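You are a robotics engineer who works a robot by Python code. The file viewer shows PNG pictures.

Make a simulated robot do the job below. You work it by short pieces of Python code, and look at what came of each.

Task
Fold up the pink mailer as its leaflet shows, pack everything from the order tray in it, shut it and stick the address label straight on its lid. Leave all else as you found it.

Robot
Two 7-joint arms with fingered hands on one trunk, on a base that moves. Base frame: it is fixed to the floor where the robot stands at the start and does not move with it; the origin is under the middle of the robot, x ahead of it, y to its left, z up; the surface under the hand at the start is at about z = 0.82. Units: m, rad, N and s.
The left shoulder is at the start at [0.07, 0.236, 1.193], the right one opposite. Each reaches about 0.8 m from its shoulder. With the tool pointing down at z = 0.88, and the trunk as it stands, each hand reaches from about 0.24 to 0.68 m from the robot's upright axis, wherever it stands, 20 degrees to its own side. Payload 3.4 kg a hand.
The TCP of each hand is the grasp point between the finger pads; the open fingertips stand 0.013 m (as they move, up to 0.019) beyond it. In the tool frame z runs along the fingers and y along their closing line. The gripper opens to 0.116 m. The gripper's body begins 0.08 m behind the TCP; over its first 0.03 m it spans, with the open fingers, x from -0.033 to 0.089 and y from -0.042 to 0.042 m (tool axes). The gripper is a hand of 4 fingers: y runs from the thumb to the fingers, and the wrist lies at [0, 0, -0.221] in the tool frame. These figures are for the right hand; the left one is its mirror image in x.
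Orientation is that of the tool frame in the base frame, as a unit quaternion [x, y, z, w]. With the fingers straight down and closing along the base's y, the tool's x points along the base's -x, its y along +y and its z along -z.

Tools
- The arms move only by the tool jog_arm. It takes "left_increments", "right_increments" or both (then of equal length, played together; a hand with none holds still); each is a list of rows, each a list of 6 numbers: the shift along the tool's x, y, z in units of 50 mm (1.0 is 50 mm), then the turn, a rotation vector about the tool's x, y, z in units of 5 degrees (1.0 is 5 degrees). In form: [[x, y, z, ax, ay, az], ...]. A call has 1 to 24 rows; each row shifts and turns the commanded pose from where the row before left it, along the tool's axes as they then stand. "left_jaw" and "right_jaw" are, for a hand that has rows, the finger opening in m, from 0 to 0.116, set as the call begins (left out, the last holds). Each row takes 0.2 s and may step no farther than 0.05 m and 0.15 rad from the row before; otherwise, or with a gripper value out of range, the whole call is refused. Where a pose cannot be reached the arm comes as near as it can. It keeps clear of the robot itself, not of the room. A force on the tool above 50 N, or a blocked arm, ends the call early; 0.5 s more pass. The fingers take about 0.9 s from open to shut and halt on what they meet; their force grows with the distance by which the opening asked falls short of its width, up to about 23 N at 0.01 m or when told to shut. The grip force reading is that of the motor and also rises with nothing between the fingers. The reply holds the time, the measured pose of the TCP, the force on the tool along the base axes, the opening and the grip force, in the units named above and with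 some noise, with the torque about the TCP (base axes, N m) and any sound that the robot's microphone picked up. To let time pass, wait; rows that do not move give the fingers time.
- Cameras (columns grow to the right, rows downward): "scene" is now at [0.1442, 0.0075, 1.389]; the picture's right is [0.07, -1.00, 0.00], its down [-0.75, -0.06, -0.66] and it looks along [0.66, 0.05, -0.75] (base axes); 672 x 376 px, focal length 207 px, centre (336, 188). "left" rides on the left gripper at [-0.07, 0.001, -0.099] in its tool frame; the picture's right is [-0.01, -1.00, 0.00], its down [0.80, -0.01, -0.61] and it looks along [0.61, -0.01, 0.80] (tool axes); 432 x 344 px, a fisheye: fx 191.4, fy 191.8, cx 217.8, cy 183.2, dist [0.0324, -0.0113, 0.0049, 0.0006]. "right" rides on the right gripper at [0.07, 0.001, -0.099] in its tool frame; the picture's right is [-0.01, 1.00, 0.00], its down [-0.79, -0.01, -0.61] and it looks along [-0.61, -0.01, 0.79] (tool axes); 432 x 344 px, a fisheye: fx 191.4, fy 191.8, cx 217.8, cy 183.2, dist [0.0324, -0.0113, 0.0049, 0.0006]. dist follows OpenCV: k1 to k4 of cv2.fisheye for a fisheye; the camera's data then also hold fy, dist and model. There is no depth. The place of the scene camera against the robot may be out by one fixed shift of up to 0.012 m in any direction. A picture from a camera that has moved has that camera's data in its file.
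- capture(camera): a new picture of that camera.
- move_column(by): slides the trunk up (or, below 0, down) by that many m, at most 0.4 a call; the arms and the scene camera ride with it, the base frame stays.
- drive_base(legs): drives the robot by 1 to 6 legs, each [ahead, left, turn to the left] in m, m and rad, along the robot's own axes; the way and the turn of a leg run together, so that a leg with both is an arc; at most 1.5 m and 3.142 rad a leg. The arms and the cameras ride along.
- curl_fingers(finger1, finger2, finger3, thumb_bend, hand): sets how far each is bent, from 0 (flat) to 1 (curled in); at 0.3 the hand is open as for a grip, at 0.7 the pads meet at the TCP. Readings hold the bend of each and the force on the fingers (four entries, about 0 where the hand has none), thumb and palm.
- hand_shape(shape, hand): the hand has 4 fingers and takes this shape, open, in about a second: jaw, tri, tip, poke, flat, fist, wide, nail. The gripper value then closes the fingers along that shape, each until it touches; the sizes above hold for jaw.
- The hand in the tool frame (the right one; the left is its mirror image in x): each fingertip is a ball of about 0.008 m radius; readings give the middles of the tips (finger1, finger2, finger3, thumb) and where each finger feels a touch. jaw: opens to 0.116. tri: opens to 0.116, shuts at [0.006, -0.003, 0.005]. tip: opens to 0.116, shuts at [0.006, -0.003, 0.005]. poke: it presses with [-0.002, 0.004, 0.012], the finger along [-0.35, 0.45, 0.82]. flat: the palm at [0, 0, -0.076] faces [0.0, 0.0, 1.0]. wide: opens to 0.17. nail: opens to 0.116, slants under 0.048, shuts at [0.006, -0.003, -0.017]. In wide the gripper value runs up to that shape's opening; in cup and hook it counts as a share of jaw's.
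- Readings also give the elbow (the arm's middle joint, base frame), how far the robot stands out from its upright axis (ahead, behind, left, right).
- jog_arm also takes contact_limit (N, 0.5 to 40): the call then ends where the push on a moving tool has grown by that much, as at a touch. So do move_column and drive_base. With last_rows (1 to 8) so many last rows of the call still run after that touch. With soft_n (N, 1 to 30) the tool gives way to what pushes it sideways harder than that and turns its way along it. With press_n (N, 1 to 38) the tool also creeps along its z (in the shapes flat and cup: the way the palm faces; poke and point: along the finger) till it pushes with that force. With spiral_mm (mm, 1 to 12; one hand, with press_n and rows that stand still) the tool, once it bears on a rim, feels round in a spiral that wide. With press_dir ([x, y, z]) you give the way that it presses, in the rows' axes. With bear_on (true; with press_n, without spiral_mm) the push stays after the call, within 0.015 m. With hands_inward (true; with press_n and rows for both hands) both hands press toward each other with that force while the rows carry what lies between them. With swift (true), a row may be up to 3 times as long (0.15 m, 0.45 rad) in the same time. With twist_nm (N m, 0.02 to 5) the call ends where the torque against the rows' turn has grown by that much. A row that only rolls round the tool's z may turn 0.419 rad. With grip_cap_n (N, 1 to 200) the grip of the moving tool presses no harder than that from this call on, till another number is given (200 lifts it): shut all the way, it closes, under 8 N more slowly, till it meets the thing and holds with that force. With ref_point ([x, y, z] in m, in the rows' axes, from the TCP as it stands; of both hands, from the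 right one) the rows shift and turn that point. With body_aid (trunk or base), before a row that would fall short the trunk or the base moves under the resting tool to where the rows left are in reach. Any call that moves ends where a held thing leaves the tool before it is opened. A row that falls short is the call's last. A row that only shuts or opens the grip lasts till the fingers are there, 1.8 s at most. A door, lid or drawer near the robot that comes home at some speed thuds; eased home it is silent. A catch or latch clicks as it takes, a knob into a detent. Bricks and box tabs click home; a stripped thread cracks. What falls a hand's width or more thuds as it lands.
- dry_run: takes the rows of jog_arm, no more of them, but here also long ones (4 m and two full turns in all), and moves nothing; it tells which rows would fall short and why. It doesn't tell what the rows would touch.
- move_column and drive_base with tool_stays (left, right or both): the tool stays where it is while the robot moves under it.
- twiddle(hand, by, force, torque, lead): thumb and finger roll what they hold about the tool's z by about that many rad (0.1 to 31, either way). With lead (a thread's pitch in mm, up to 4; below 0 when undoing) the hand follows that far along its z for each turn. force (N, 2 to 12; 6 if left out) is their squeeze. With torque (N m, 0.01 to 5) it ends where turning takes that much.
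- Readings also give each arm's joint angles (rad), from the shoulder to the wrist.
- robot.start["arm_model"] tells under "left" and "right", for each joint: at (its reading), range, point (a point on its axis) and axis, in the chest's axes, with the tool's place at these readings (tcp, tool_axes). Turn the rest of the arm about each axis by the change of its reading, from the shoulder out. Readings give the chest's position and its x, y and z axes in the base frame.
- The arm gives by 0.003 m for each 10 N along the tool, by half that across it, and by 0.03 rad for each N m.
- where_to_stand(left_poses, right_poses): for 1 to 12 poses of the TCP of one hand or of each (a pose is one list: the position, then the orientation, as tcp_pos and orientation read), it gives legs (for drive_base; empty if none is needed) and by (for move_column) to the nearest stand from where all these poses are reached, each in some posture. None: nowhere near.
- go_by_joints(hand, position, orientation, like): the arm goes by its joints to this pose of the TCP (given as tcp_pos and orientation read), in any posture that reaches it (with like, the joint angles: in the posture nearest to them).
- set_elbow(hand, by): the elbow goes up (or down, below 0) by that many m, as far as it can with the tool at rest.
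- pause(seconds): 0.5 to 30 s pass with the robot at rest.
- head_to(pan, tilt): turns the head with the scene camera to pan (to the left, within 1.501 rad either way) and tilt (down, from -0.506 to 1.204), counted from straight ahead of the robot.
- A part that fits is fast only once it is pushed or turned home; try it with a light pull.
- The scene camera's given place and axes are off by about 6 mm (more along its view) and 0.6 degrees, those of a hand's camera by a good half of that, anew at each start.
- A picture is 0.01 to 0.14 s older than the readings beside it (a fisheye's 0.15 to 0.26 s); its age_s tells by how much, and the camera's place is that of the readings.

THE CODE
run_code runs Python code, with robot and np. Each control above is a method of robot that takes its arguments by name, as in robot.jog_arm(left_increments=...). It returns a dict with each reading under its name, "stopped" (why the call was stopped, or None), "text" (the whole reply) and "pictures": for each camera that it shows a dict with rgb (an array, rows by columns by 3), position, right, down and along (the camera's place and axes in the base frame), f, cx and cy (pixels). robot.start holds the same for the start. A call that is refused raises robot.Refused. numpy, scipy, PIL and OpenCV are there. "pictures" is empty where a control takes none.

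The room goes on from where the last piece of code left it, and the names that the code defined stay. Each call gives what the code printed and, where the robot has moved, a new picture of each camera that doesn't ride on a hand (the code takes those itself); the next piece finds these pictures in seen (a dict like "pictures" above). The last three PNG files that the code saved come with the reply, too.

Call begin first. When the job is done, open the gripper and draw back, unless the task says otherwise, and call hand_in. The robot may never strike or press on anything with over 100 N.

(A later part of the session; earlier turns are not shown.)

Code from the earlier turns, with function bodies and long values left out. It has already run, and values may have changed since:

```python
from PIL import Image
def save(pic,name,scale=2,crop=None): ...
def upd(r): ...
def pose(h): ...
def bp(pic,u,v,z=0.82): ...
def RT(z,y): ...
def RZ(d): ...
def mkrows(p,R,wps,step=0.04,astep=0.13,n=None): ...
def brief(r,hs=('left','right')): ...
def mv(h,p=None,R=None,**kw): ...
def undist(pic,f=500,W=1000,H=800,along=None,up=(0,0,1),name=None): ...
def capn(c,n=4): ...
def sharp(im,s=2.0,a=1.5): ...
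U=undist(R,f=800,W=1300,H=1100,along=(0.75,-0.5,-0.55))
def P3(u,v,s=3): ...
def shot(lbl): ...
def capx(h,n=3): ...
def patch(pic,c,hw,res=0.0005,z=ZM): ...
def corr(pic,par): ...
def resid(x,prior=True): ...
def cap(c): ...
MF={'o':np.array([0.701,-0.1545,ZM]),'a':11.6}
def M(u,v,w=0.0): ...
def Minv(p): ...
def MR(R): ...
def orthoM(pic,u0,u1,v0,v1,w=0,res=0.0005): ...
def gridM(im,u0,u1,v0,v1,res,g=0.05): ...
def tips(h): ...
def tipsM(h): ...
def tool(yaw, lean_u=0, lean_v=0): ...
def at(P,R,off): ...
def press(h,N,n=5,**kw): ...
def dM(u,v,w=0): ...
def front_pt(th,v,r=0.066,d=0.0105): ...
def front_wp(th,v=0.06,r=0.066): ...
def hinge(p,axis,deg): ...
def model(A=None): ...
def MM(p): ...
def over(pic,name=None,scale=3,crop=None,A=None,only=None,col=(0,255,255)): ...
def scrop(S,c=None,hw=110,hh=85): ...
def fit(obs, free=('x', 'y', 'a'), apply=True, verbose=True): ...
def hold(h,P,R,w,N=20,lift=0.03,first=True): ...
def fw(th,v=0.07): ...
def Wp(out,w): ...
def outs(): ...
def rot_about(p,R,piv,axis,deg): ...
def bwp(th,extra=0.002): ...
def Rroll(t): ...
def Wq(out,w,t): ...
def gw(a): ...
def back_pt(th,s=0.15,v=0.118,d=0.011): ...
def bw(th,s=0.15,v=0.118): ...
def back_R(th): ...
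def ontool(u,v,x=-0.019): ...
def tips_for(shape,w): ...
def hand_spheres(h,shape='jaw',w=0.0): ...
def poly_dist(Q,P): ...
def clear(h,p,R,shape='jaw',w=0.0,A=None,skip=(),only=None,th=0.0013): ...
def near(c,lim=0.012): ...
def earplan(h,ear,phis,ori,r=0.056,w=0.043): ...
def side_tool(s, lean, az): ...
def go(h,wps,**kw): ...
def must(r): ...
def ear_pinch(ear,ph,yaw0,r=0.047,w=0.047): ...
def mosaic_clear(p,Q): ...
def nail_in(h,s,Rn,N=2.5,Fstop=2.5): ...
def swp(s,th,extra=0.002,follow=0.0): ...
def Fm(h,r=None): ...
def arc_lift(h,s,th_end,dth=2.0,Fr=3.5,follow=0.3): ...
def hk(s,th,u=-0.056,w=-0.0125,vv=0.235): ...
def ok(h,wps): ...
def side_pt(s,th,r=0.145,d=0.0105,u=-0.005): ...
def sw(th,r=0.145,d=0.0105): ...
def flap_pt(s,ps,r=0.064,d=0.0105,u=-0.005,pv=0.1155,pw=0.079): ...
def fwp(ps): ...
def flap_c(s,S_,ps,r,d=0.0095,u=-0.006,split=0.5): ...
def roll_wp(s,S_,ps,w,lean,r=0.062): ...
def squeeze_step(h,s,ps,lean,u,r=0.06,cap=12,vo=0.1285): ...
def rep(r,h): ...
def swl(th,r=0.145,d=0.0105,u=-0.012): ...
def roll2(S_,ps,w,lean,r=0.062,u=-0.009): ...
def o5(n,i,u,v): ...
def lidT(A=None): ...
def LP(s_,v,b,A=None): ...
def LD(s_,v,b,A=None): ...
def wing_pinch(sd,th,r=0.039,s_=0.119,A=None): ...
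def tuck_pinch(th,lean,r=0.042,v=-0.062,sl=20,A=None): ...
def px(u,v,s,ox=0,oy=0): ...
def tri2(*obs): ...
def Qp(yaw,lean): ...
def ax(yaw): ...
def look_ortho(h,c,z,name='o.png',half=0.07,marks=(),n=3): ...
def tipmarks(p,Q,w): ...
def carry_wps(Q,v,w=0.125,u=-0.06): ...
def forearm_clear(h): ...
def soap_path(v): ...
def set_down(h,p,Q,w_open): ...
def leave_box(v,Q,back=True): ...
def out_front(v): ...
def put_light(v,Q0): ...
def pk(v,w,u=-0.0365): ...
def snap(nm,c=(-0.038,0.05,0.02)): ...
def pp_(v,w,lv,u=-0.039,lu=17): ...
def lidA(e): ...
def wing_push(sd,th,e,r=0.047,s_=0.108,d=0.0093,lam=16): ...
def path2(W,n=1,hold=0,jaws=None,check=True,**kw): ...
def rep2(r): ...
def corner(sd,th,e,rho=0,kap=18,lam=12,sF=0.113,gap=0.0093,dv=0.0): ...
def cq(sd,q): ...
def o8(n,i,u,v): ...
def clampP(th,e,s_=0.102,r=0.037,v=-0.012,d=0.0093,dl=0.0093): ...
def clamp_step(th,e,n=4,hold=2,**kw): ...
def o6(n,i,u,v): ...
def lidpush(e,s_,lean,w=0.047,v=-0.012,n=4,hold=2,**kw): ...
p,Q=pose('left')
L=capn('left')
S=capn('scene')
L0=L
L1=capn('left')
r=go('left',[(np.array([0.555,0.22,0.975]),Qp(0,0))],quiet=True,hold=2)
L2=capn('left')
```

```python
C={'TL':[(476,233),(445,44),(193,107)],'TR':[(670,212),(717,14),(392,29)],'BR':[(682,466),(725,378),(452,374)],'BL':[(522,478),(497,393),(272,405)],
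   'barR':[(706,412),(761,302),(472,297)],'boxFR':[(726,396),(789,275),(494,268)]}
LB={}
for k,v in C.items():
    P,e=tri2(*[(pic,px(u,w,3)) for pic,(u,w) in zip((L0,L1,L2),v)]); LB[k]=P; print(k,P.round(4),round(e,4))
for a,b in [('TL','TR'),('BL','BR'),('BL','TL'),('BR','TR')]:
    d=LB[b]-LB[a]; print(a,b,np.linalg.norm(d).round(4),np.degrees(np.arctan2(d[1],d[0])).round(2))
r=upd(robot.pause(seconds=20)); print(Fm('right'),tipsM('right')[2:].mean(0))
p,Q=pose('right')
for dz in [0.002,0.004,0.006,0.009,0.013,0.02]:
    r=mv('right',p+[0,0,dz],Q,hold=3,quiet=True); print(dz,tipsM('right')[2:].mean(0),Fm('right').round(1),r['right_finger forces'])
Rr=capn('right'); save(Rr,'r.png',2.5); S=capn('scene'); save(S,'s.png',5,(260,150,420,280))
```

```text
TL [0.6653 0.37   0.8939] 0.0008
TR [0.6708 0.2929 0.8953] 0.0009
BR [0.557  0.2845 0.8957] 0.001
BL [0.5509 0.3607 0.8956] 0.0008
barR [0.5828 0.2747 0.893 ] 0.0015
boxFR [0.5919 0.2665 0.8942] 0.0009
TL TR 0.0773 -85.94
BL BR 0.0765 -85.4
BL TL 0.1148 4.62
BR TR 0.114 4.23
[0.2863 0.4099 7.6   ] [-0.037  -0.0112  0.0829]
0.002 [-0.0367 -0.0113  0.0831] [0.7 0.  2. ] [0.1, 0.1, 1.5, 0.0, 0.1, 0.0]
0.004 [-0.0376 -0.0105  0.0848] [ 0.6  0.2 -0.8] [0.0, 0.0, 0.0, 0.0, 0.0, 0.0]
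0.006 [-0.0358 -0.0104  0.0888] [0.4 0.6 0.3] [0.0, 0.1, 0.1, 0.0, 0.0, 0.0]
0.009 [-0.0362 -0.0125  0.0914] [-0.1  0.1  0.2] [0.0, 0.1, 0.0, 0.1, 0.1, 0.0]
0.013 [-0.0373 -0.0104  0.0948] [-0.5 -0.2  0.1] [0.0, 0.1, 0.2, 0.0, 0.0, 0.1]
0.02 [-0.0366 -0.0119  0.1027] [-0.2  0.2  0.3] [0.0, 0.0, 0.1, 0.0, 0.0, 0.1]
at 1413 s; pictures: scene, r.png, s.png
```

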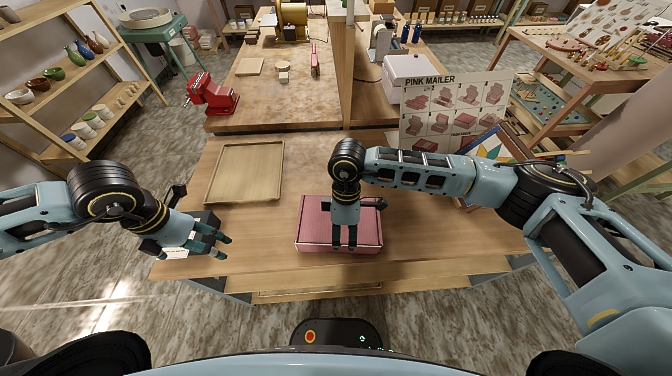

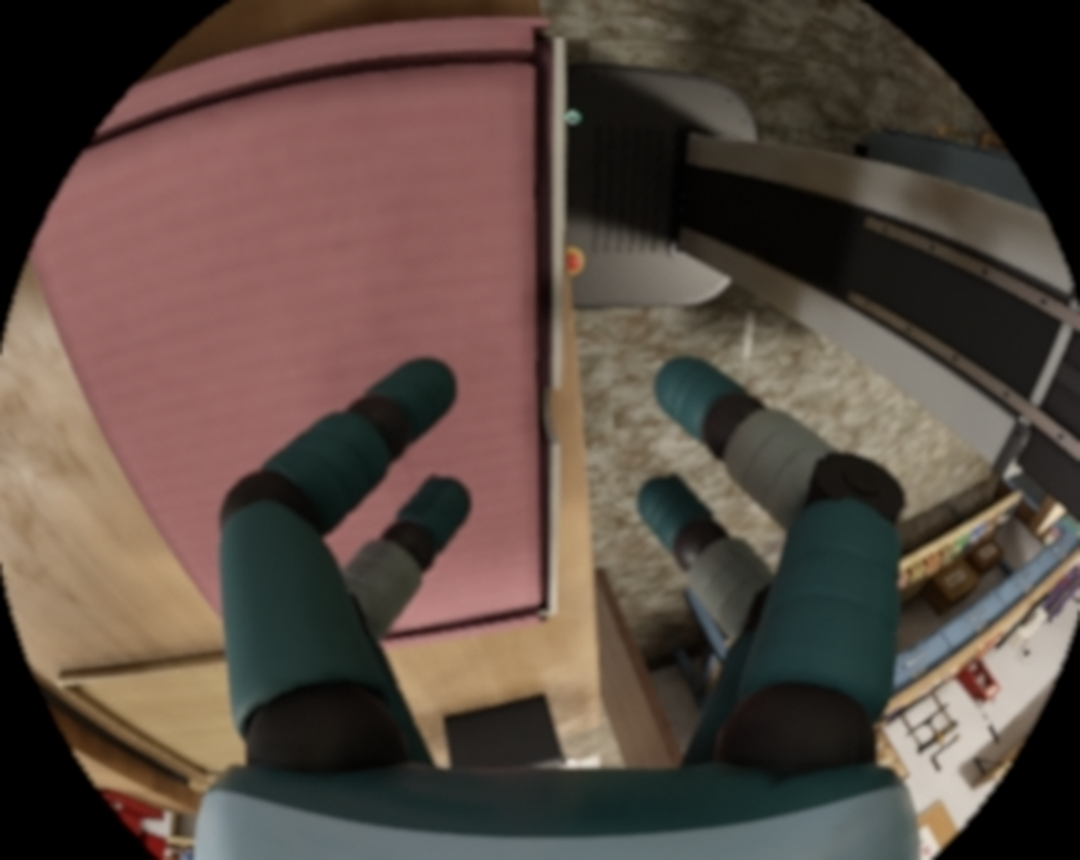

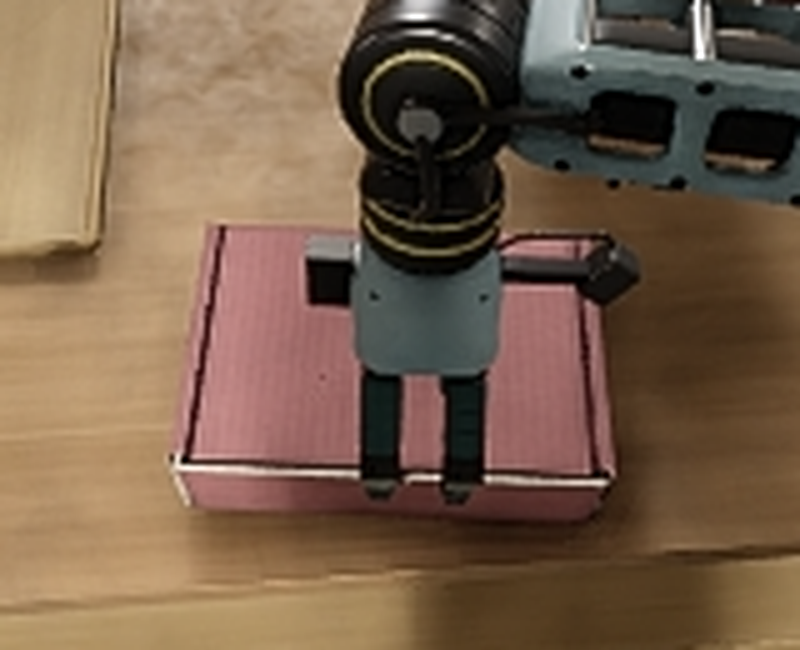

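```python
p,Q=pose('right')
r=go('right',[(p+[0,0,0.05],Q),(M(-0.02,-0.02,0.21),tool(90,0,0))],jaw=0.116,quiet=True,hold=2)
Rr=capn('right'); save(Rr,'r.png',3)
print(r['right_joint angles'],r["right joints allow a turn about the tool's z of"] if "right joints allow a turn about the tool's z of" in r else '')
import glob,os; print(sorted(glob.glob('*.png'),key=os.path.getmtime))
```

```text
[1.442, 0.394, -1.429, 1.88, -1.662, 1.698, 1.468] [1.571, -4.363]
['O2.png', 'R2.png', 'H.png', 'L2.png', 'S0.png', 'L0.png', 'O.png', 'L.png', 'R.png', 'S.png', 's2.png', 'r1.png', 'o1.png', 'o2.png', 'b.png', 'o.png', 'a.png', 's0.png', 'l.png', 'l1.png', 'l2.png', 'l0.png', 's.png', 'r.png']
at 1415 s; pictures: scene, r.png
```

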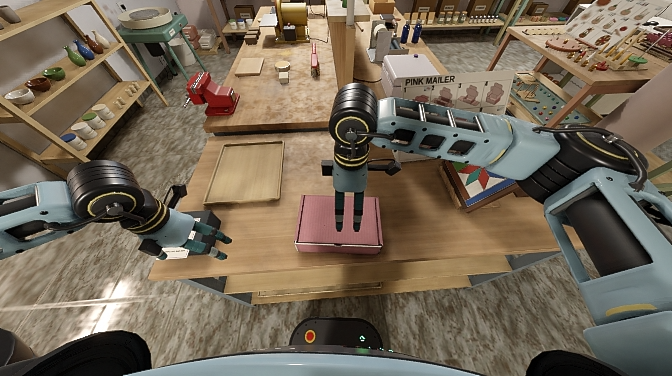

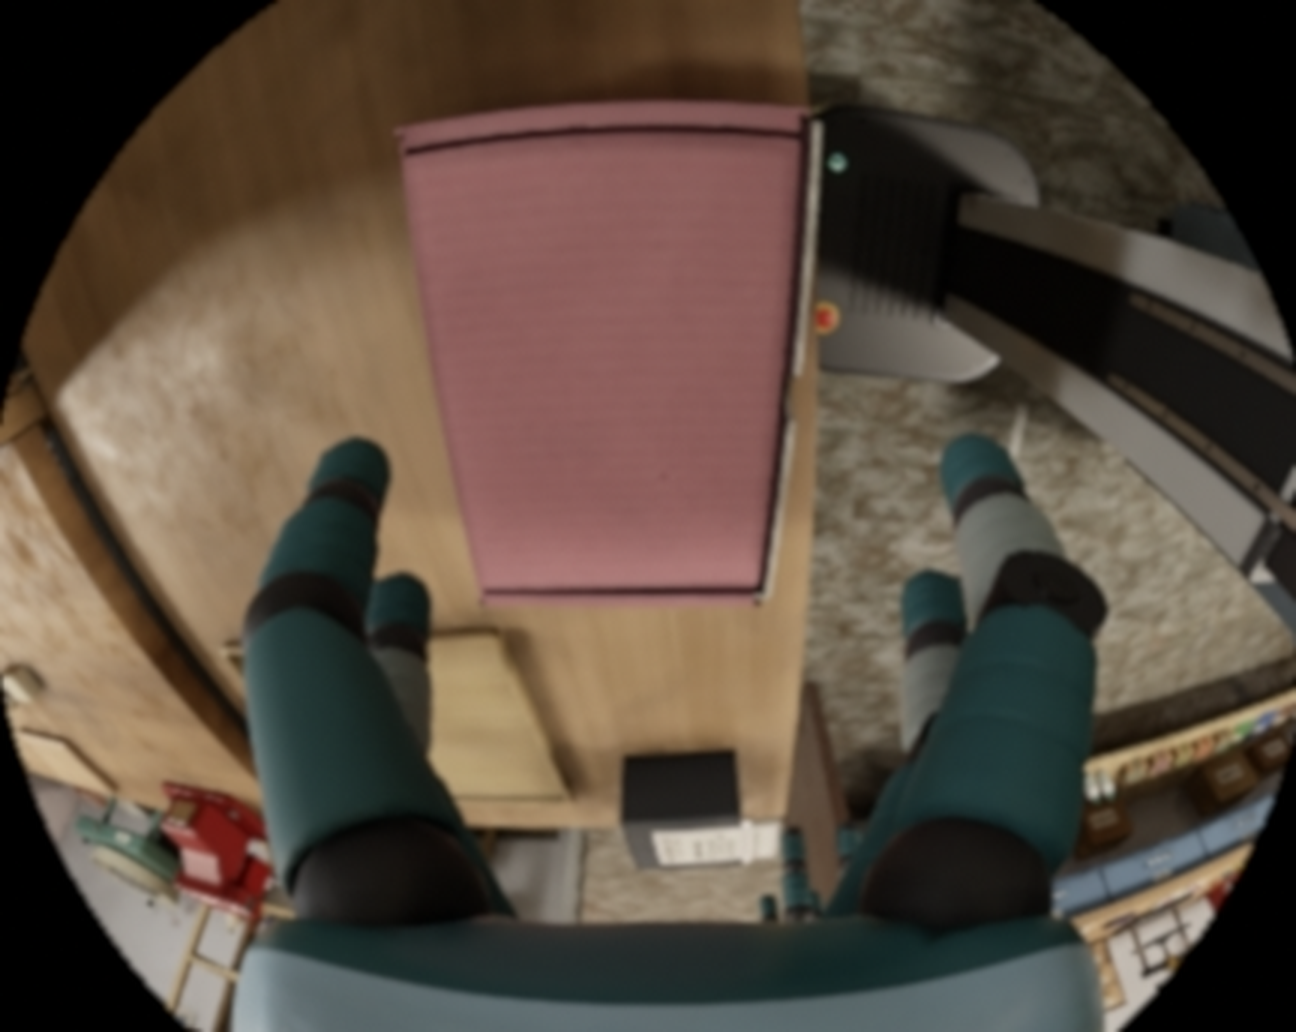

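```python
pics={k:v for k,v in globals().items() if isinstance(v,dict) and 'rgb' in v}
for k,v in pics.items(): print(k,np.round(v['position'],2),np.round(v['along'],2),v['rgb'].shape)
fs=['O2.png', 'R2.png', 'H.png', 'L2.png', 'S0.png', 'L0.png', 'O.png', 'L.png', 'R.png', 'S.png', 's2.png', 'r1.png']
sheet=Image.new('RGB',(1200,900))
for i,f in enumerate(fs):
    im=Image.open(f).convert('RGB'); im.thumbnail((300,300)); sheet.paste(im,((i%4)*300,(i//4)*300))
sheet.save('sheet.png')
```

```text
L [0.69 0.3  1.13] [-0.61 -0.01 -0.79] (344, 432, 3)
S [ 0.39 -0.1   1.44] [ 0.58 -0.   -0.81] (376, 672, 3)
S0 [0.14 0.01 1.39] [ 0.66  0.05 -0.75] (376, 672, 3)
Sb [ 0.34 -0.14  1.38] [ 0.62 -0.   -0.79] (376, 672, 3)
U [ 0.79 -0.35  1.08] [ 0.71 -0.47 -0.52] (1100, 1300, 3)
L1 [0.62 0.31 1.08] [-0.61 -0.02 -0.79] (344, 432, 3)
S1 [ 0.34 -0.14  1.38] [ 0.62 -0.   -0.79] (376, 672, 3)
L2 [0.62 0.22 1.07] [-0.61 -0.01 -0.79] (344, 432, 3)
L3 [0.63 0.17 0.96] [ 0.12 -0.59 -0.8 ] (344, 432, 3)
Sc [ 0.34 -0.14  1.38] [ 0.62 -0.   -0.79] (376, 672, 3)
Sv [ 0.34 -0.14  1.38] [ 0.58 -0.   -0.81] (376, 672, 3)
Rr [ 0.64 -0.2   1.13] [ 0.03  0.6  -0.8 ] (344, 432, 3)
R1 [ 0.77 -0.35  1.09] [-0.55 -0.24 -0.8 ] (344, 432, 3)
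L0 [0.69 0.3  1.13] [-0.61 -0.01 -0.79] (344, 432, 3)
pic [ 0.66 -0.01  1.04] [-0.55 -0.07 -0.84] (344, 432, 3)
La [ 0.65 -0.08  1.06] [-0.35  0.02 -0.94] (344, 432, 3)
Lb [ 0.66 -0.01  1.04] [-0.55 -0.07 -0.84] (344, 432, 3)
at 1415 s; pictures: sheet.png
```

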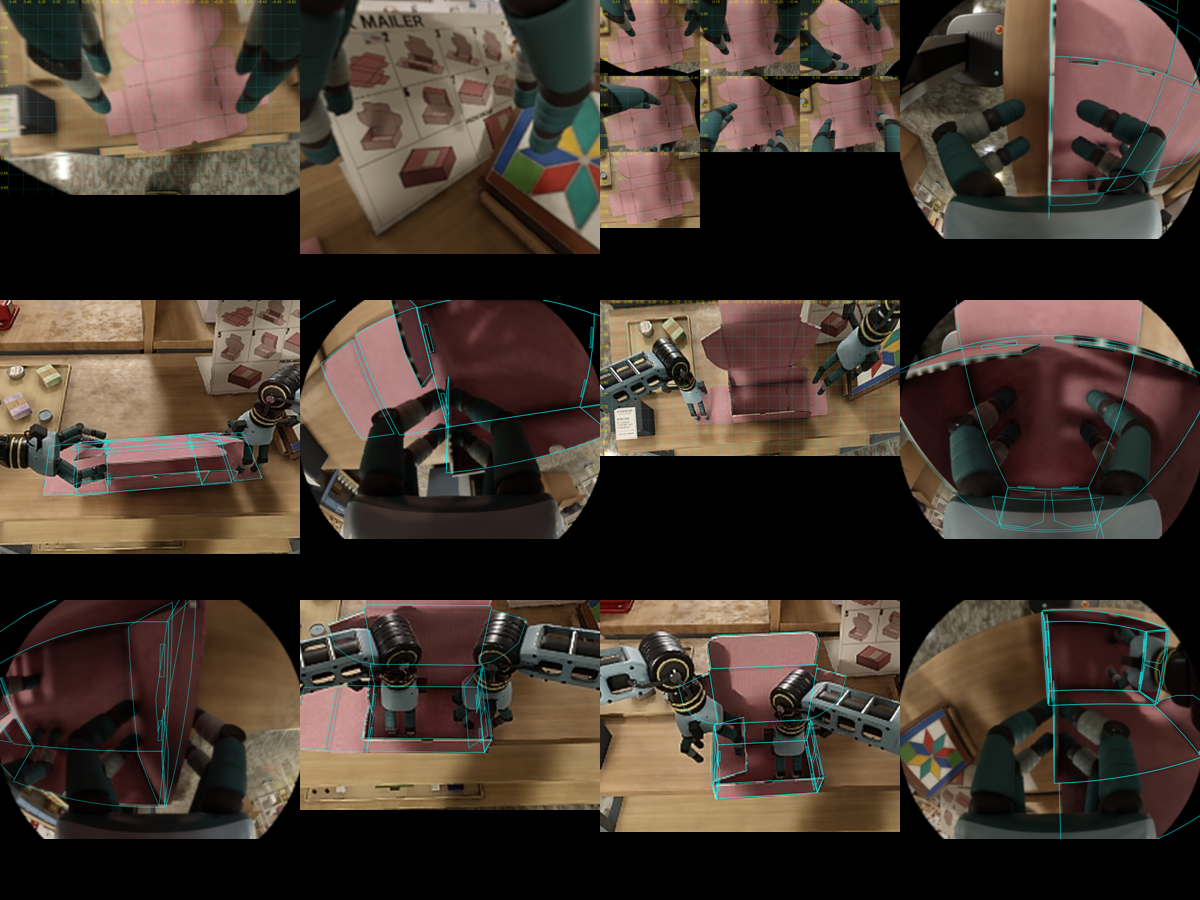

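```python
save(U,'u.png',1); save(S,'s.png',7,(390,60,530,180))
```

```text
at 1415 s; pictures: u.png, s.png
```

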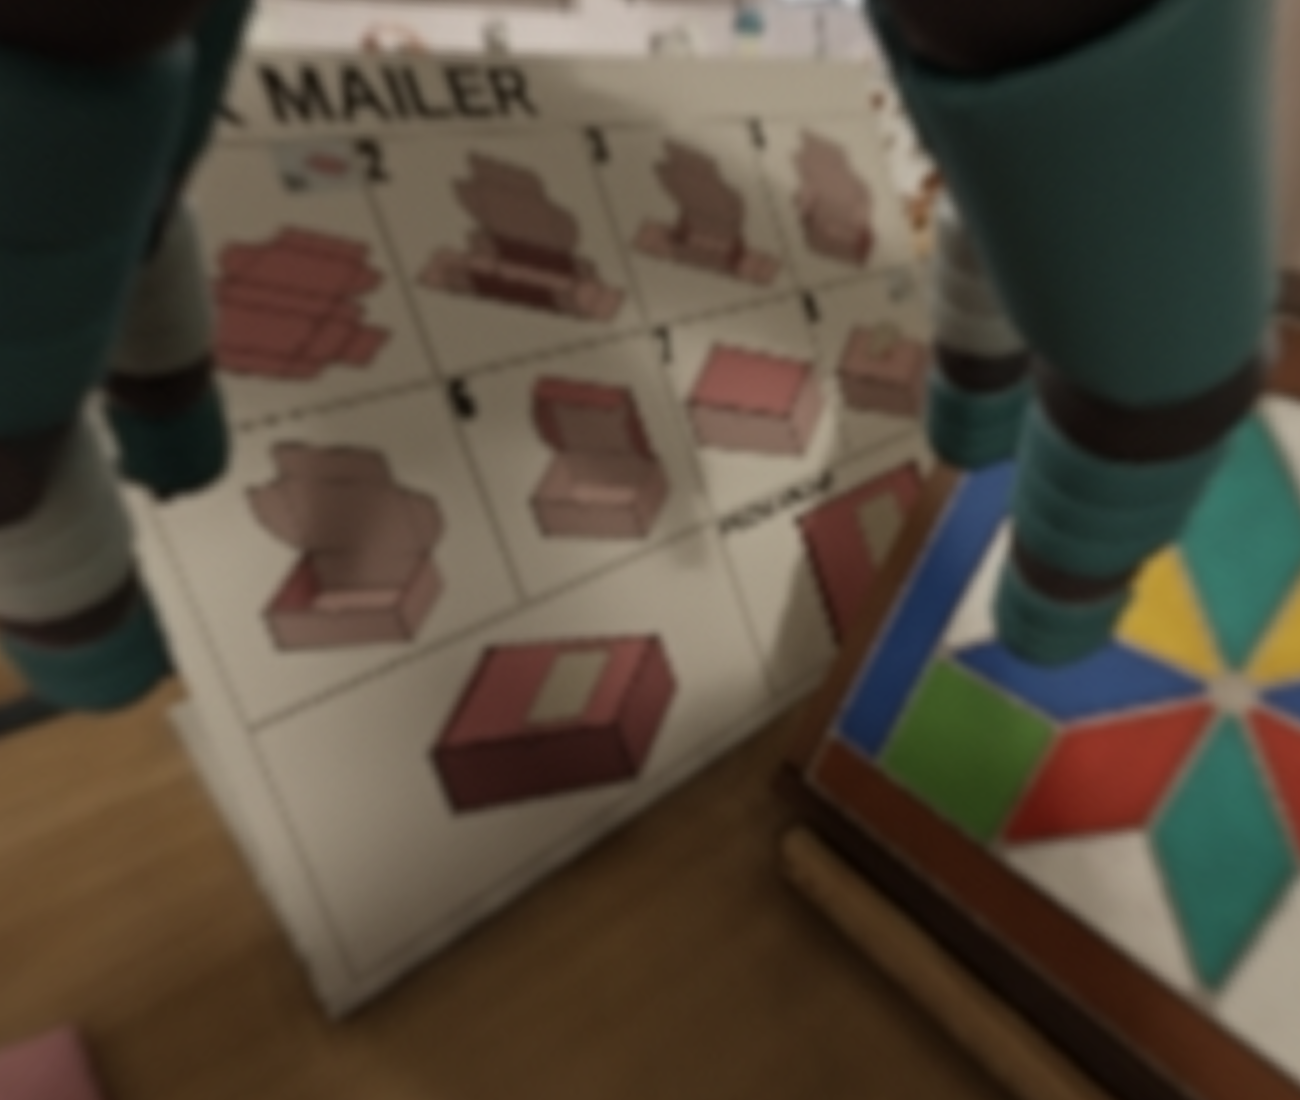

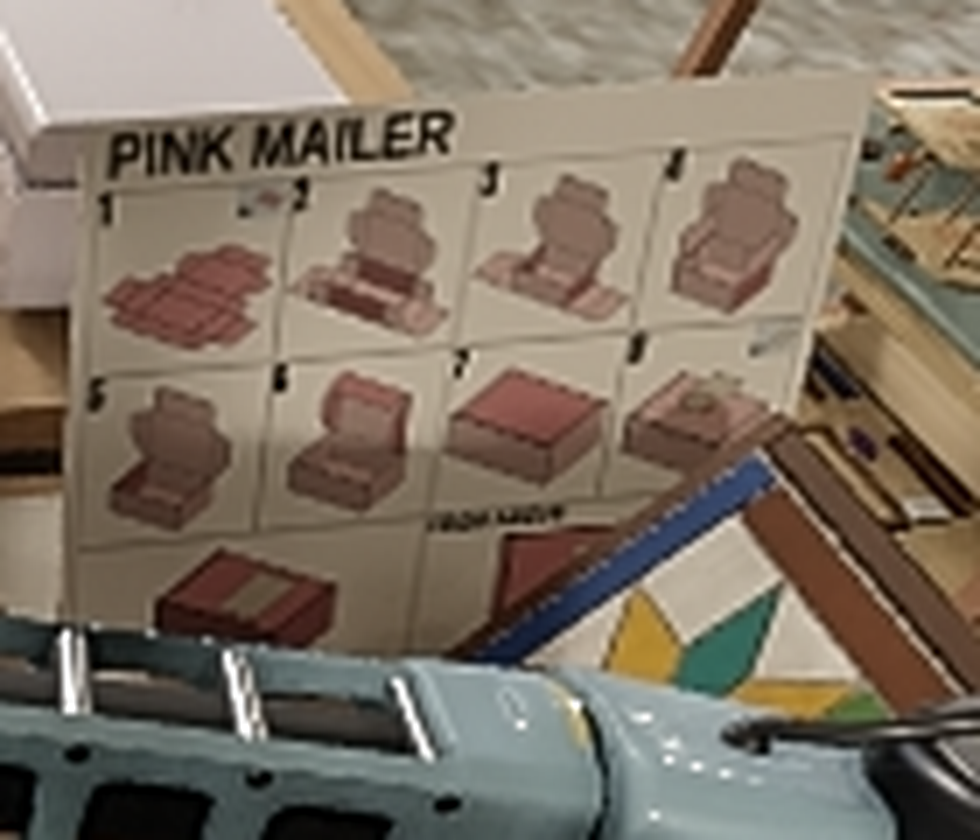

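```python
print([ (w,np.round(tips_for('jaw',w),4)) for w in (0,0.01,0.02,0.03,0.05)])
B0=(LB['BL']+LB['BR'])/2; T0=(LB['TL']+LB['TR'])/2; lyaw=np.degrees(np.arctan2(*(T0-B0)[[1,0]])); print(B0,T0,lyaw)
def Qh(yaw,pitch,up=1):
    z=RZ(yaw).apply([np.cos(np.radians(pitch)),0,-np.sin(np.radians(pitch))]); y=up*RZ(yaw).apply([np.sin(np.radians(pitch)),0,np.cos(np.radians(pitch))])
    return RT(z,y)
PL=lambda p,Q: list(map(float,p))+list(map(float,Q.as_quat()))
for up in (1,-1):
    pick=[PL(B0+ax(lyaw)*d+[0,0,dz],Qh(lyaw,0,up)) for d,dz in((0.006,0),(-0.04,0),(-0.04,0.06))]
    place=[PL(M(u,0,w),Qh(MF['a'],22,up)) for u,w in((-0.04,0.116),(-0.1,0.125),(-0.04,0.18))]
    rp=[PL(M(0.05,0,0.085),tool(90,-20,0))]
    for nm,kw in [('pick',dict(left_poses=pick)),('place',dict(left_poses=place,right_poses=rp)),('both',dict(left_poses=pick+place,right_poses=rp))]:
        o=robot.where_to_stand(**kw); print(up,nm,o['text'][:300])
print({k:v for k,v in robot.start['arm_model']['left'].items()})
```

```text
[(0, array([0.008, 0.005])), (0.01, array([0.013, 0.005])), (0.02, array([0.018, 0.005])), (0.03, array([0.023, 0.005])), (0.05, array([0.033, 0.005]))]
[0.554  0.3226 0.8956] [0.668  0.3314 0.8946] 4.424874595969437
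1 pick legs: []
by: 0.0
1 place legs: [[0.0, 0.0, 0.524]]
by: 0.1
1 both legs: [[0.0, -0.075, 0.0], [0.0, 0.0, 0.524]]
by: 0.0
-1 pick legs: []
by: 0.0
-1 place legs: [[0.0, 0.0, 0.524]]
by: 0.1
-1 both legs: [[0.0, -0.075, 0.0], [0.0, 0.0, 0.524]]
by: 0.0
{'at': [1.62926, 0.98, -1.19677, 1.77779, -1.44566, 1.97432, -0.74054], 'range': [[-1.15192, 2.96706], [-0.40143, 2.56563], [-2.56563, 2.56563], [0.03491, 2.51327], [-2.86234, 2.86234], [-2.00713, 2.00713], [-3.00197, 3.00197]], 'point': [[0.0662, 0.1684, 0.0004], [0.0662, 0.2353, 0.0005], [0.1118, 0.3034, 0.0033], [0.2397, 0.4476, 0.0218], [0.3198, 0.4019, 0.0637], [0.4475, 0.2619, 0.1454], [0.4479, 0.2619, 0.0904]], 'axis': [[0.0, -1.0, -0.0007], [-0.0617, -0.0007, 0.9981], [-0.556, -0.8305, -0.0349], [0.3602, -0.2029, -0.9105], [-0.6188, 0.6784, -0.396], [0.7376, 0.6753, 0.0042], [-0.0055, -0.0002, 1.0]], 'slides': [False, False, False, False, False, False, False], 'tcp': [0.4488, 0.262, -0.076], 'tool_axes': [[-1.0, -0.0008, -0.0055], [-0.0008, 1.0, 0.0002], [0.0055, 0.0002, -1.0]]}
at 1415 s; pictures: scene
```

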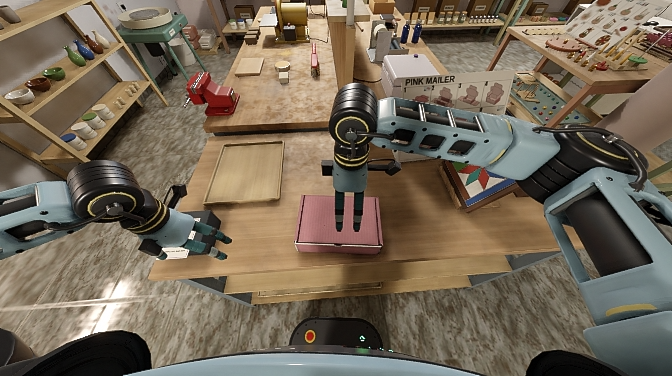

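```python
r=upd(robot.head_to(pan=1.3,tilt=0.9)); Sx=capn('scene',2); save(Sx,'s.png',2)
print(r['left_elbow'],r['stands out'],r['robot x, y, heading'],r['chest position'])
r=upd(robot.head_to(pan=0.6,tilt=0.95))
for up in (1,-1):
    p,Q=pose('left'); wps=[(np.array([0.53,0.32,0.99]),Qh(lyaw,45,up)),(B0+ax(lyaw)*-0.05+[0,0,0.04],Qh(lyaw,0,up)),(B0+ax(lyaw)*-0.05,Qh(lyaw,0,up)),(B0+ax(lyaw)*0.006,Qh(lyaw,0,up))]
    rows=mkrows(p,Q,wps,step=0.03,astep=0.25); print(len(rows),robot.dry_run(left_increments=rows)['text'][:900])
```

```text
[0.3276, 0.4116, 1.2622] [0.469, 0.263, 0.578, 0.371] [0.254, -0.0976, -0.042] [0.256, -0.0956, 1.2473]
15 left hand would fall short: row 1, 2, 3, 4, 5, 6, 7, 8, 9, 10, 11, 12, 13, 14, 15 (row 1: joint 4 at its end (1 is at the shoulder); short by 0.01 m and 0.157 rad; another posture of the arm reaches the last pose; with body_aid the robot looks for a place from which the rows are in reach)
left fingertips at the last pose, as now bent (base frame): [[0.566, 0.304, 0.963], [0.563, 0.342, 0.964], [0.563, 0.343, 0.832], [0.566, 0.306, 0.831]]
16 left hand would fall short: row 2, 3, 4, 5, 6, 7, 8, 9, 10, 11, 12, 13, 14, 15, 16 (row 2: joint 4 at its end (1 is at the shoulder); short by 0.012 m and 0.209 rad; another posture of the arm reaches the last pose; with body_aid the robot looks for a place from which the rows are in reach)
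left fingertips at the last pose, as now bent (base frame): [[0.564, 0.343, 0.831], [0.565, 0.305, 0.831], [0.565, 0.304, 0.963], [0.562, 0.341, 0.963]]
at 1418 s; pictures: scene, s.png
```

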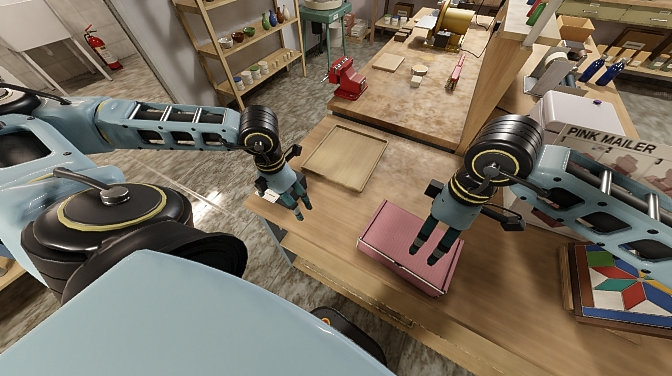

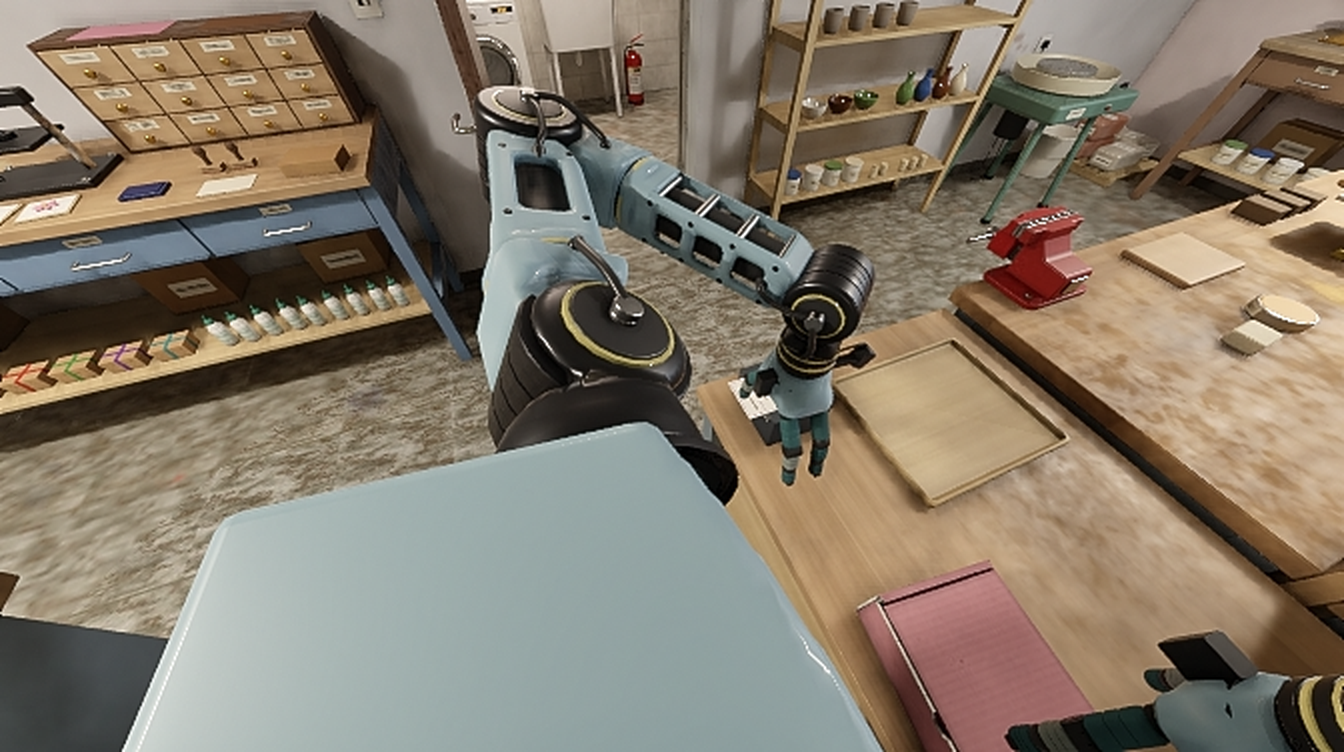

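```python
for up in (1,-1):
  for dx,dy in [(-0.08,-0.05),(-0.12,0),(-0.12,-0.05),(-0.12,-0.10),(-0.15,-0.05)]:
    sh=-np.array([dx,dy,0])
    pick=[PL(B0+sh+ax(lyaw)*d+[0,0,dz],Qh(lyaw,0,up)) for d,dz in((0.006,0),(-0.04,0),(-0.04,0.06))]
    place=[PL(M(u,0,w)+sh,Qh(MF['a'],22,up)) for u,w in((-0.04,0.116),(-0.1,0.125),(-0.04,0.18))]
    rp=[PL(M(0.05,0,0.085)+sh,tool(90,0,20)),PL(M(0.05,0,0.13)+sh,tool(90,0,20))]
    o=robot.where_to_stand(left_poses=pick+place,right_poses=rp); print(up,dx,dy,o['text'].replace('\n',' ')[:200])
```

```text
1 -0.08 -0.05 legs: [[0.0, 0.0, 0.262]] by: -0.1
1 -0.12 0 legs: [[0.0, 0.075, 0.0], [0.0, 0.0, 0.262]] by: -0.1
1 -0.12 -0.05 legs: [[0.0, 0.0, 0.524]] by: -0.1
1 -0.12 -0.1 legs: [[0.0, 0.15, 0.0], [0.0, 0.0, 0.262]] by: -0.1
1 -0.15 -0.05 legs: [[0.0, 0.075, 0.0], [0.0, 0.0, 0.524]] by: -0.1
-1 -0.08 -0.05 legs: [[0.0, 0.0, 0.262]] by: -0.1
-1 -0.12 0 legs: [[0.0, 0.075, 0.0], [0.0, 0.0, 0.262]] by: -0.1
-1 -0.12 -0.05 legs: [[0.0, 0.0, 0.524]] by: -0.1
-1 -0.12 -0.1 legs: [[0.0, 0.15, 0.0], [0.0, 0.0, 0.262]] by: -0.1
-1 -0.15 -0.05 legs: [[0.0, 0.0, 0.524]] by: -0.1
at 1418 s; pictures: scene
```

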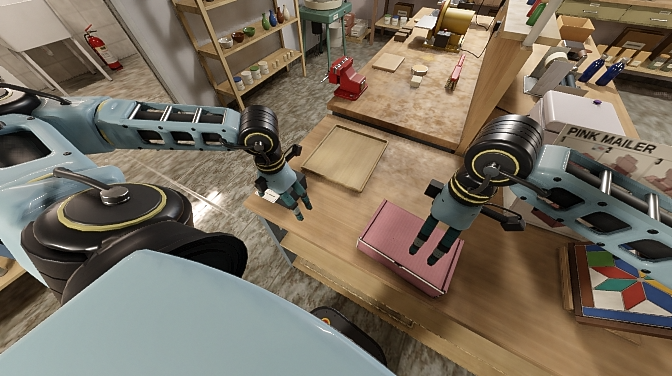

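```python
up=1
for dx,dy,dz in [(-0.08,-0.05,-0.05),(-0.12,0,-0.05),(-0.12,-0.05,-0.1),(-0.12,-0.15,-0.05),(-0.08,-0.15,-0.05)]:
    sh=-np.array([dx,dy,dz])
    pick=[PL(B0+sh+ax(lyaw)*d+[0,0,dzz],Qh(lyaw,0,up)) for d,dzz in((0.006,0),(-0.04,0),(-0.04,0.06))]
    place=[PL(M(u,0,w)+sh,Qh(MF['a'],22,up)) for u,w in((-0.04,0.116),(-0.1,0.125),(-0.04,0.18))]
    rp=[PL(M(0.05,0,0.085)+sh,tool(90,5,20)),PL(M(0.05,0,0.13)+sh,tool(90,5,20))]
    print(dx,dy,dz,[robot.where_to_stand(**kw)['text'].replace('\n',' ')[:80] for kw in (dict(left_poses=pick),dict(left_poses=place),dict(right_poses=rp))])
```

```text
-0.08 -0.05 -0.05 ['legs: [] by: 0.0', 'legs: [] by: 0.0', 'legs: [[0.0, 0.0, 0.262]] by: 0.0']
-0.12 0 -0.05 ['legs: [] by: 0.0', 'legs: [[0.0, -0.075, 0.0]] by: 0.0', 'legs: [[0.0, 0.0, 0.262]] by: 0.0']
-0.12 -0.05 -0.1 ['legs: [] by: 0.0', 'legs: [] by: 0.0', 'legs: [[0.0, 0.075, 0.0], [0.0, 0.0, 0.262]] by: 0.0']
-0.12 -0.15 -0.05 ['legs: [] by: 0.0', 'legs: [] by: 0.0', 'legs: [[0.0, 0.0, 0.524]] by: 0.0']
-0.08 -0.15 -0.05 ['legs: [] by: 0.0', 'legs: [] by: 0.1', 'legs: [[0.0, 0.075, 0.0], [0.0, 0.0, 0.262]] by: 0.0']
at 1418 s; pictures: scene
```

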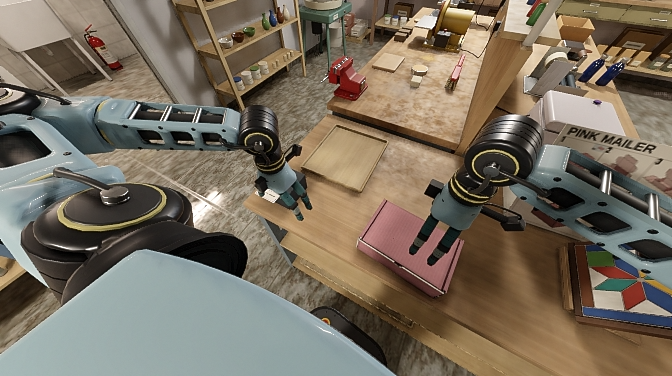

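```python
print(robot.where_to_stand(right_poses=[PL(*pose('right'))])['text'])
for dx,dy,dz in [(-0.06,-0.05,-0.05),(-0.08,-0.05,-0.05),(-0.08,-0.05,-0.1)]:
    sh=-np.array([dx,dy,dz])
    for yaw,lu,lv in [(90,0,0),(90,15,15),(90,10,35),(180,0,20),(90,20,40)]:
        rp=[PL(M(0.05,0,0.085)+sh,tool(yaw,lu,lv))]
        print(dx,dy,dz,yaw,lu,lv,robot.where_to_stand(right_poses=rp)['text'].replace('\n',' ')[:80])
```

```text
legs: []
by: 0.0
-0.06 -0.05 -0.05 90 0 0 legs: [[0.0, 0.075, 0.0], [0.0, 0.0, 0.262]] by: 0.0
-0.06 -0.05 -0.05 90 15 15 legs: [] by: 0.0
-0.06 -0.05 -0.05 90 10 35 legs: [] by: 0.0
-0.06 -0.05 -0.05 180 0 20 legs: [[0.0, 0.0, 0.262]] by: 0.0
-0.06 -0.05 -0.05 90 20 40 legs: [] by: 0.0
-0.08 -0.05 -0.05 90 0 0 legs: [[0.0, 0.075, 0.0], [0.0, 0.0, 0.262]] by: 0.0
-0.08 -0.05 -0.05 90 15 15 legs: [[0.0, 0.075, 0.0]] by: 0.0
-0.08 -0.05 -0.05 90 10 35 legs: [] by: -0.1
-0.08 -0.05 -0.05 180 0 20 legs: [[0.0, 0.0, 0.262]] by: 0.0
-0.08 -0.05 -0.05 90 20 40 legs: [] by: 0.0
-0.08 -0.05 -0.1 90 0 0 legs: [[0.0, 0.075, 0.0], [0.0, 0.0, 0.262]] by: 0.0
-0.08 -0.05 -0.1 90 15 15 legs: [[0.0, 0.075, 0.0]] by: 0.0
-0.08 -0.05 -0.1 90 10 35 legs: [] by: 0.0
-0.08 -0.05 -0.1 180 0 20 legs: [[0.0, 0.0, 0.262]] by: 0.0
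-0.08 -0.05 -0.1 90 20 40 legs: [] by: 0.0
at 1418 s; pictures: scene
```

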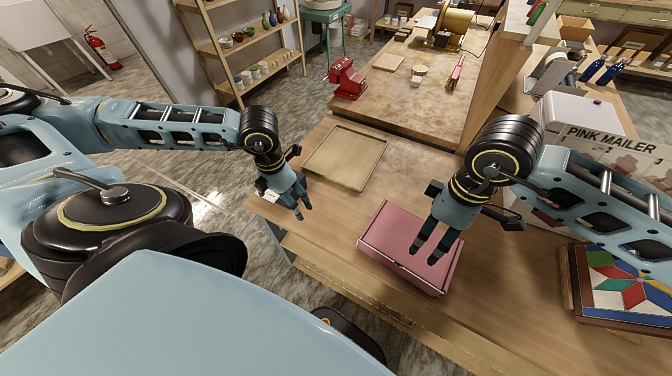

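```python
r=upd(robot.drive_base(legs=[[-0.06,-0.04,0],[0,0,0.25]])); print(r['stopped'],r['robot x, y, heading'],r['chest position'])
brief(r,('left','right'))
r=upd(robot.head_to(pan=0.1,tilt=0.95))
r=go('left',[(np.array([0.555,0.31,0.985]),Qp(0,0))],quiet=True,hold=3)
L1=capn('left'); save(L1,'l1.png',3)
r=go('left',[(np.array([0.555,0.22,0.975]),Qp(0,0))],quiet=True,hold=3)
L2=capn('left'); save(L2,'l2.png',3)
print(r['left_joint angles'])
```

```text
None [0.1928, -0.1374, 0.219] [0.1945, -0.133, 1.2499]
t=1420.1 
 L p=[0.4047 0.245  0.9746] z=[-0. -0. -1.] y=[-0.25  0.97  0.  ] F=[ 0.4 -0.6  0. ] w=0.1144 gf=0.0 ff=[0.0, 0.1, 0.1, 0.1, 0.0, 0.0]
 R p=[ 0.5799 -0.0682  1.0312] z=[ 0.   -0.01 -1.  ] y=[-0.98 -0.22 -0.  ] F=[0.5 0.4 0.5] w=0.1161 gf=0.1 ff=[0.0, 0.0, 0.0, 0.1, 0.0, 0.1]
[1.162, 1.141, -1.271, 2.0, -1.761, 1.569, -0.951]
at 1424 s; pictures: scene, l1.png, l2.png
```

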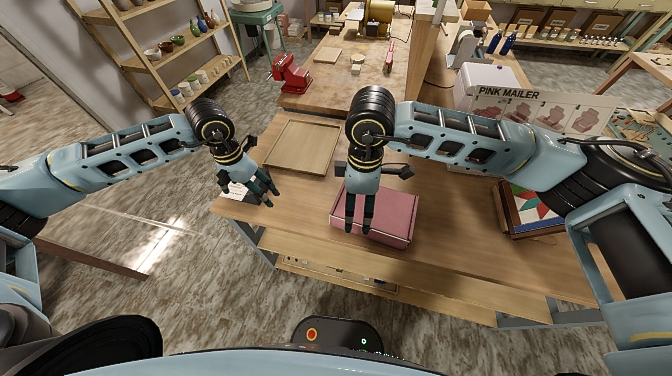

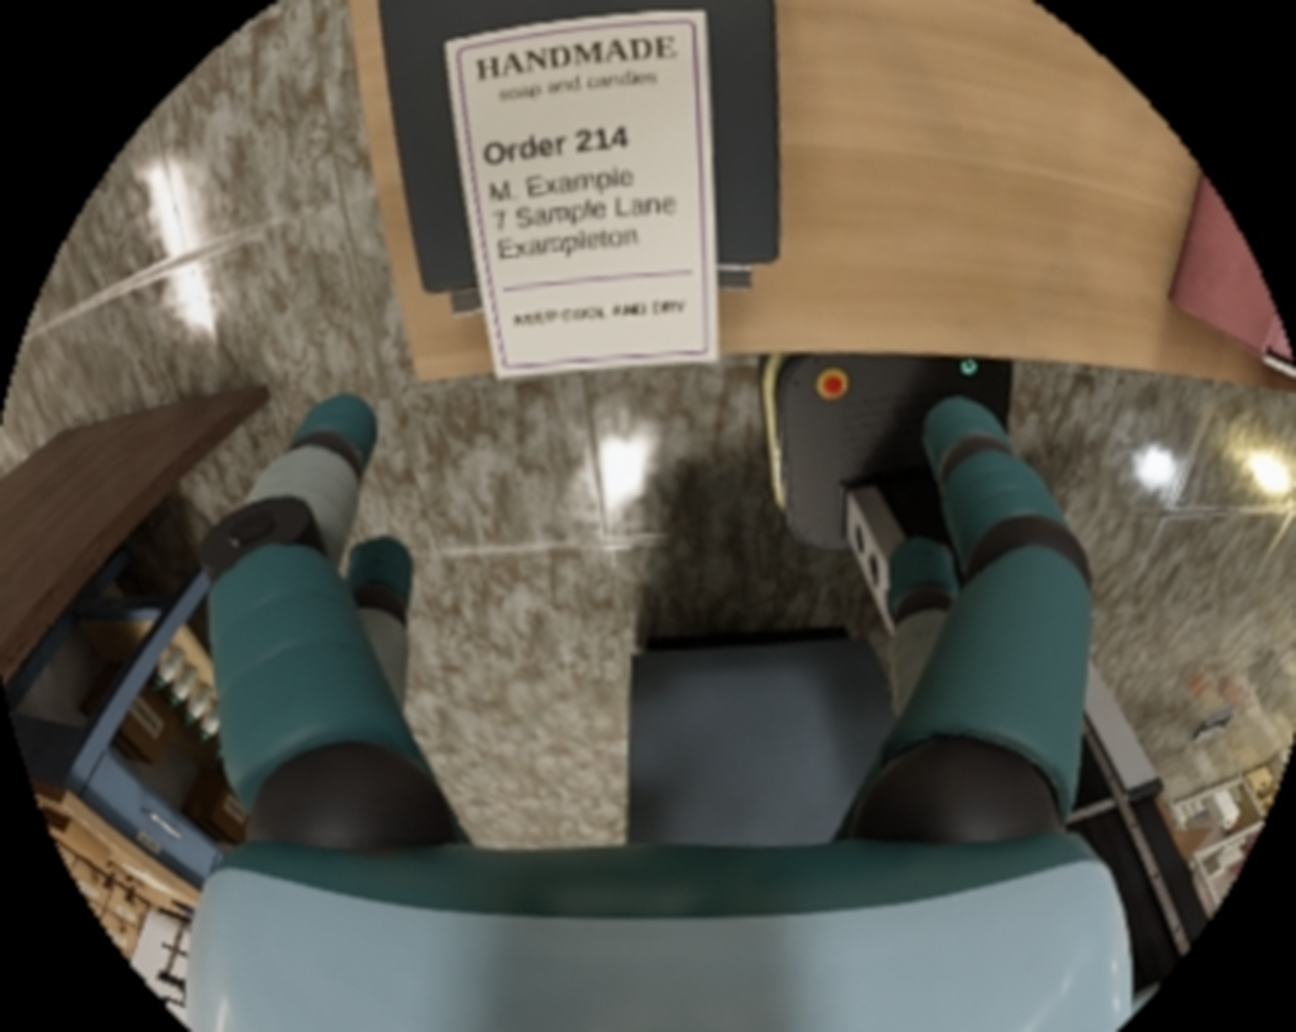

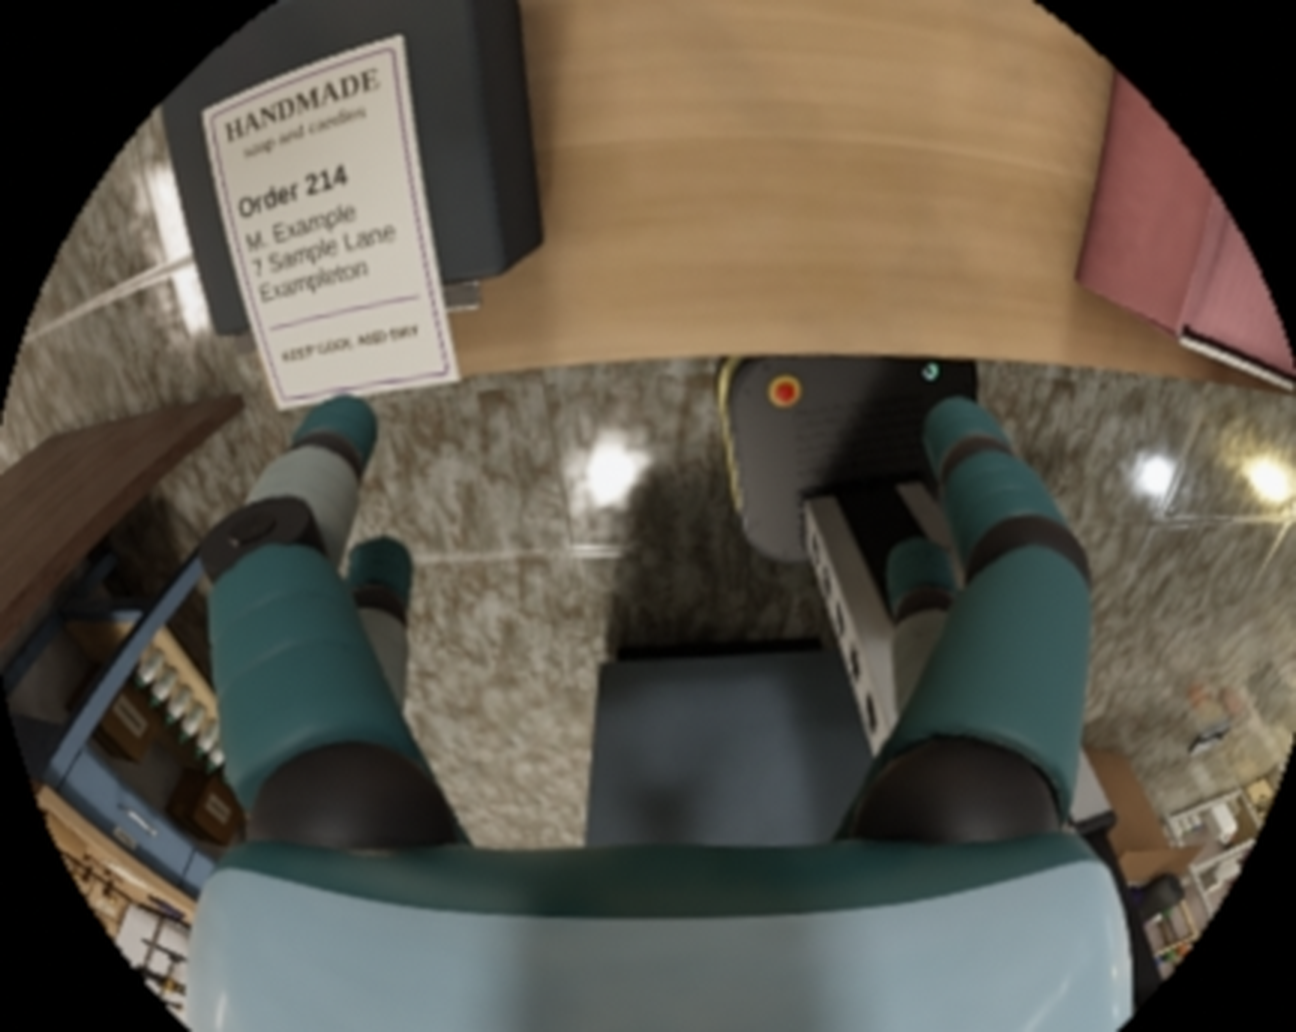

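```python
C={'TL':[(445,41),(203,111)],'TR':[(706,10),(403,35)],'BR':[(719,359),(459,380)],'BL':[(497,377),(279,410)],'barR':[(752,288),(480,307)]}
for k,v in C.items():
    P,e=tri2(*[(pic,px(u,w,3)) for pic,(u,w) in zip((L1,L2),v)]); print(k,P.round(4),round(e,4),(P-LB[k]).round(4)); LB[k]=P
B0=(LB['BL']+LB['BR'])/2; T0=(LB['TL']+LB['TR'])/2; lyaw=np.degrees(np.arctan2(*(T0-B0)[[1,0]])); print(B0,T0,lyaw)
S=capn('scene',2); print('door foot',bp(S,148,277,0),bp(S,45,245,0),bp(L1,*px(268,390,3),0))
for up in (1,-1):
    p,Q=pose('left'); wps=[(np.array([0.53,0.30,0.97]),Qh(lyaw,45,up)),(B0+ax(lyaw)*-0.05+[0,0,0.04],Qh(lyaw,0,up)),(B0+ax(lyaw)*-0.05,Qh(lyaw,0,up)),(B0+ax(lyaw)*0.006,Qh(lyaw,0,up))]
    rows=mkrows(p,Q,wps,step=0.03,astep=0.25); print(len(rows),robot.dry_run(left_increments=rows)['text'][:900])
```

```text
TL [0.6659 0.3728 0.8905] 0.0 [ 0.0006  0.0028 -0.0034]
TR [0.6707 0.2936 0.8946] 0.0001 [-0.0001  0.0007 -0.0007]
BR [0.5566 0.2849 0.8959] 0.0008 [-0.0004  0.0004  0.0002]
BL [0.549  0.3632 0.8927] 0.0007 [-0.0019  0.0024 -0.0028]
barR [0.5813 0.2752 0.8942] 0.0004 [-0.0016  0.0005  0.0012]
[0.5528 0.324  0.8943] [0.6683 0.3332 0.8926] 4.5369169677786445
door foot [0.2307 1.1559 0.    ] [0.1657 2.0205 0.    ] [0.2269 1.172  0.    ]
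15 left hand would fall short: row 9, 10, 11, 12, 13, 14, 15 (row 9: joint 3, 5 at its end (1 is at the shoulder); short by 0.009 m and 0.157 rad; another posture of the arm reaches the last pose; with body_aid the robot looks for a place from which the rows are in reach)
left fingertips at the last pose, as now bent (base frame): [[0.566, 0.306, 0.958], [0.562, 0.344, 0.958], [0.561, 0.344, 0.826], [0.564, 0.307, 0.826]]
16 every row is in reach
left fingertips at the last pose, as now bent (base frame): [[0.563, 0.344, 0.826], [0.565, 0.306, 0.826], [0.565, 0.306, 0.958], [0.562, 0.343, 0.958]]
at 1424 s; pictures: scene
```

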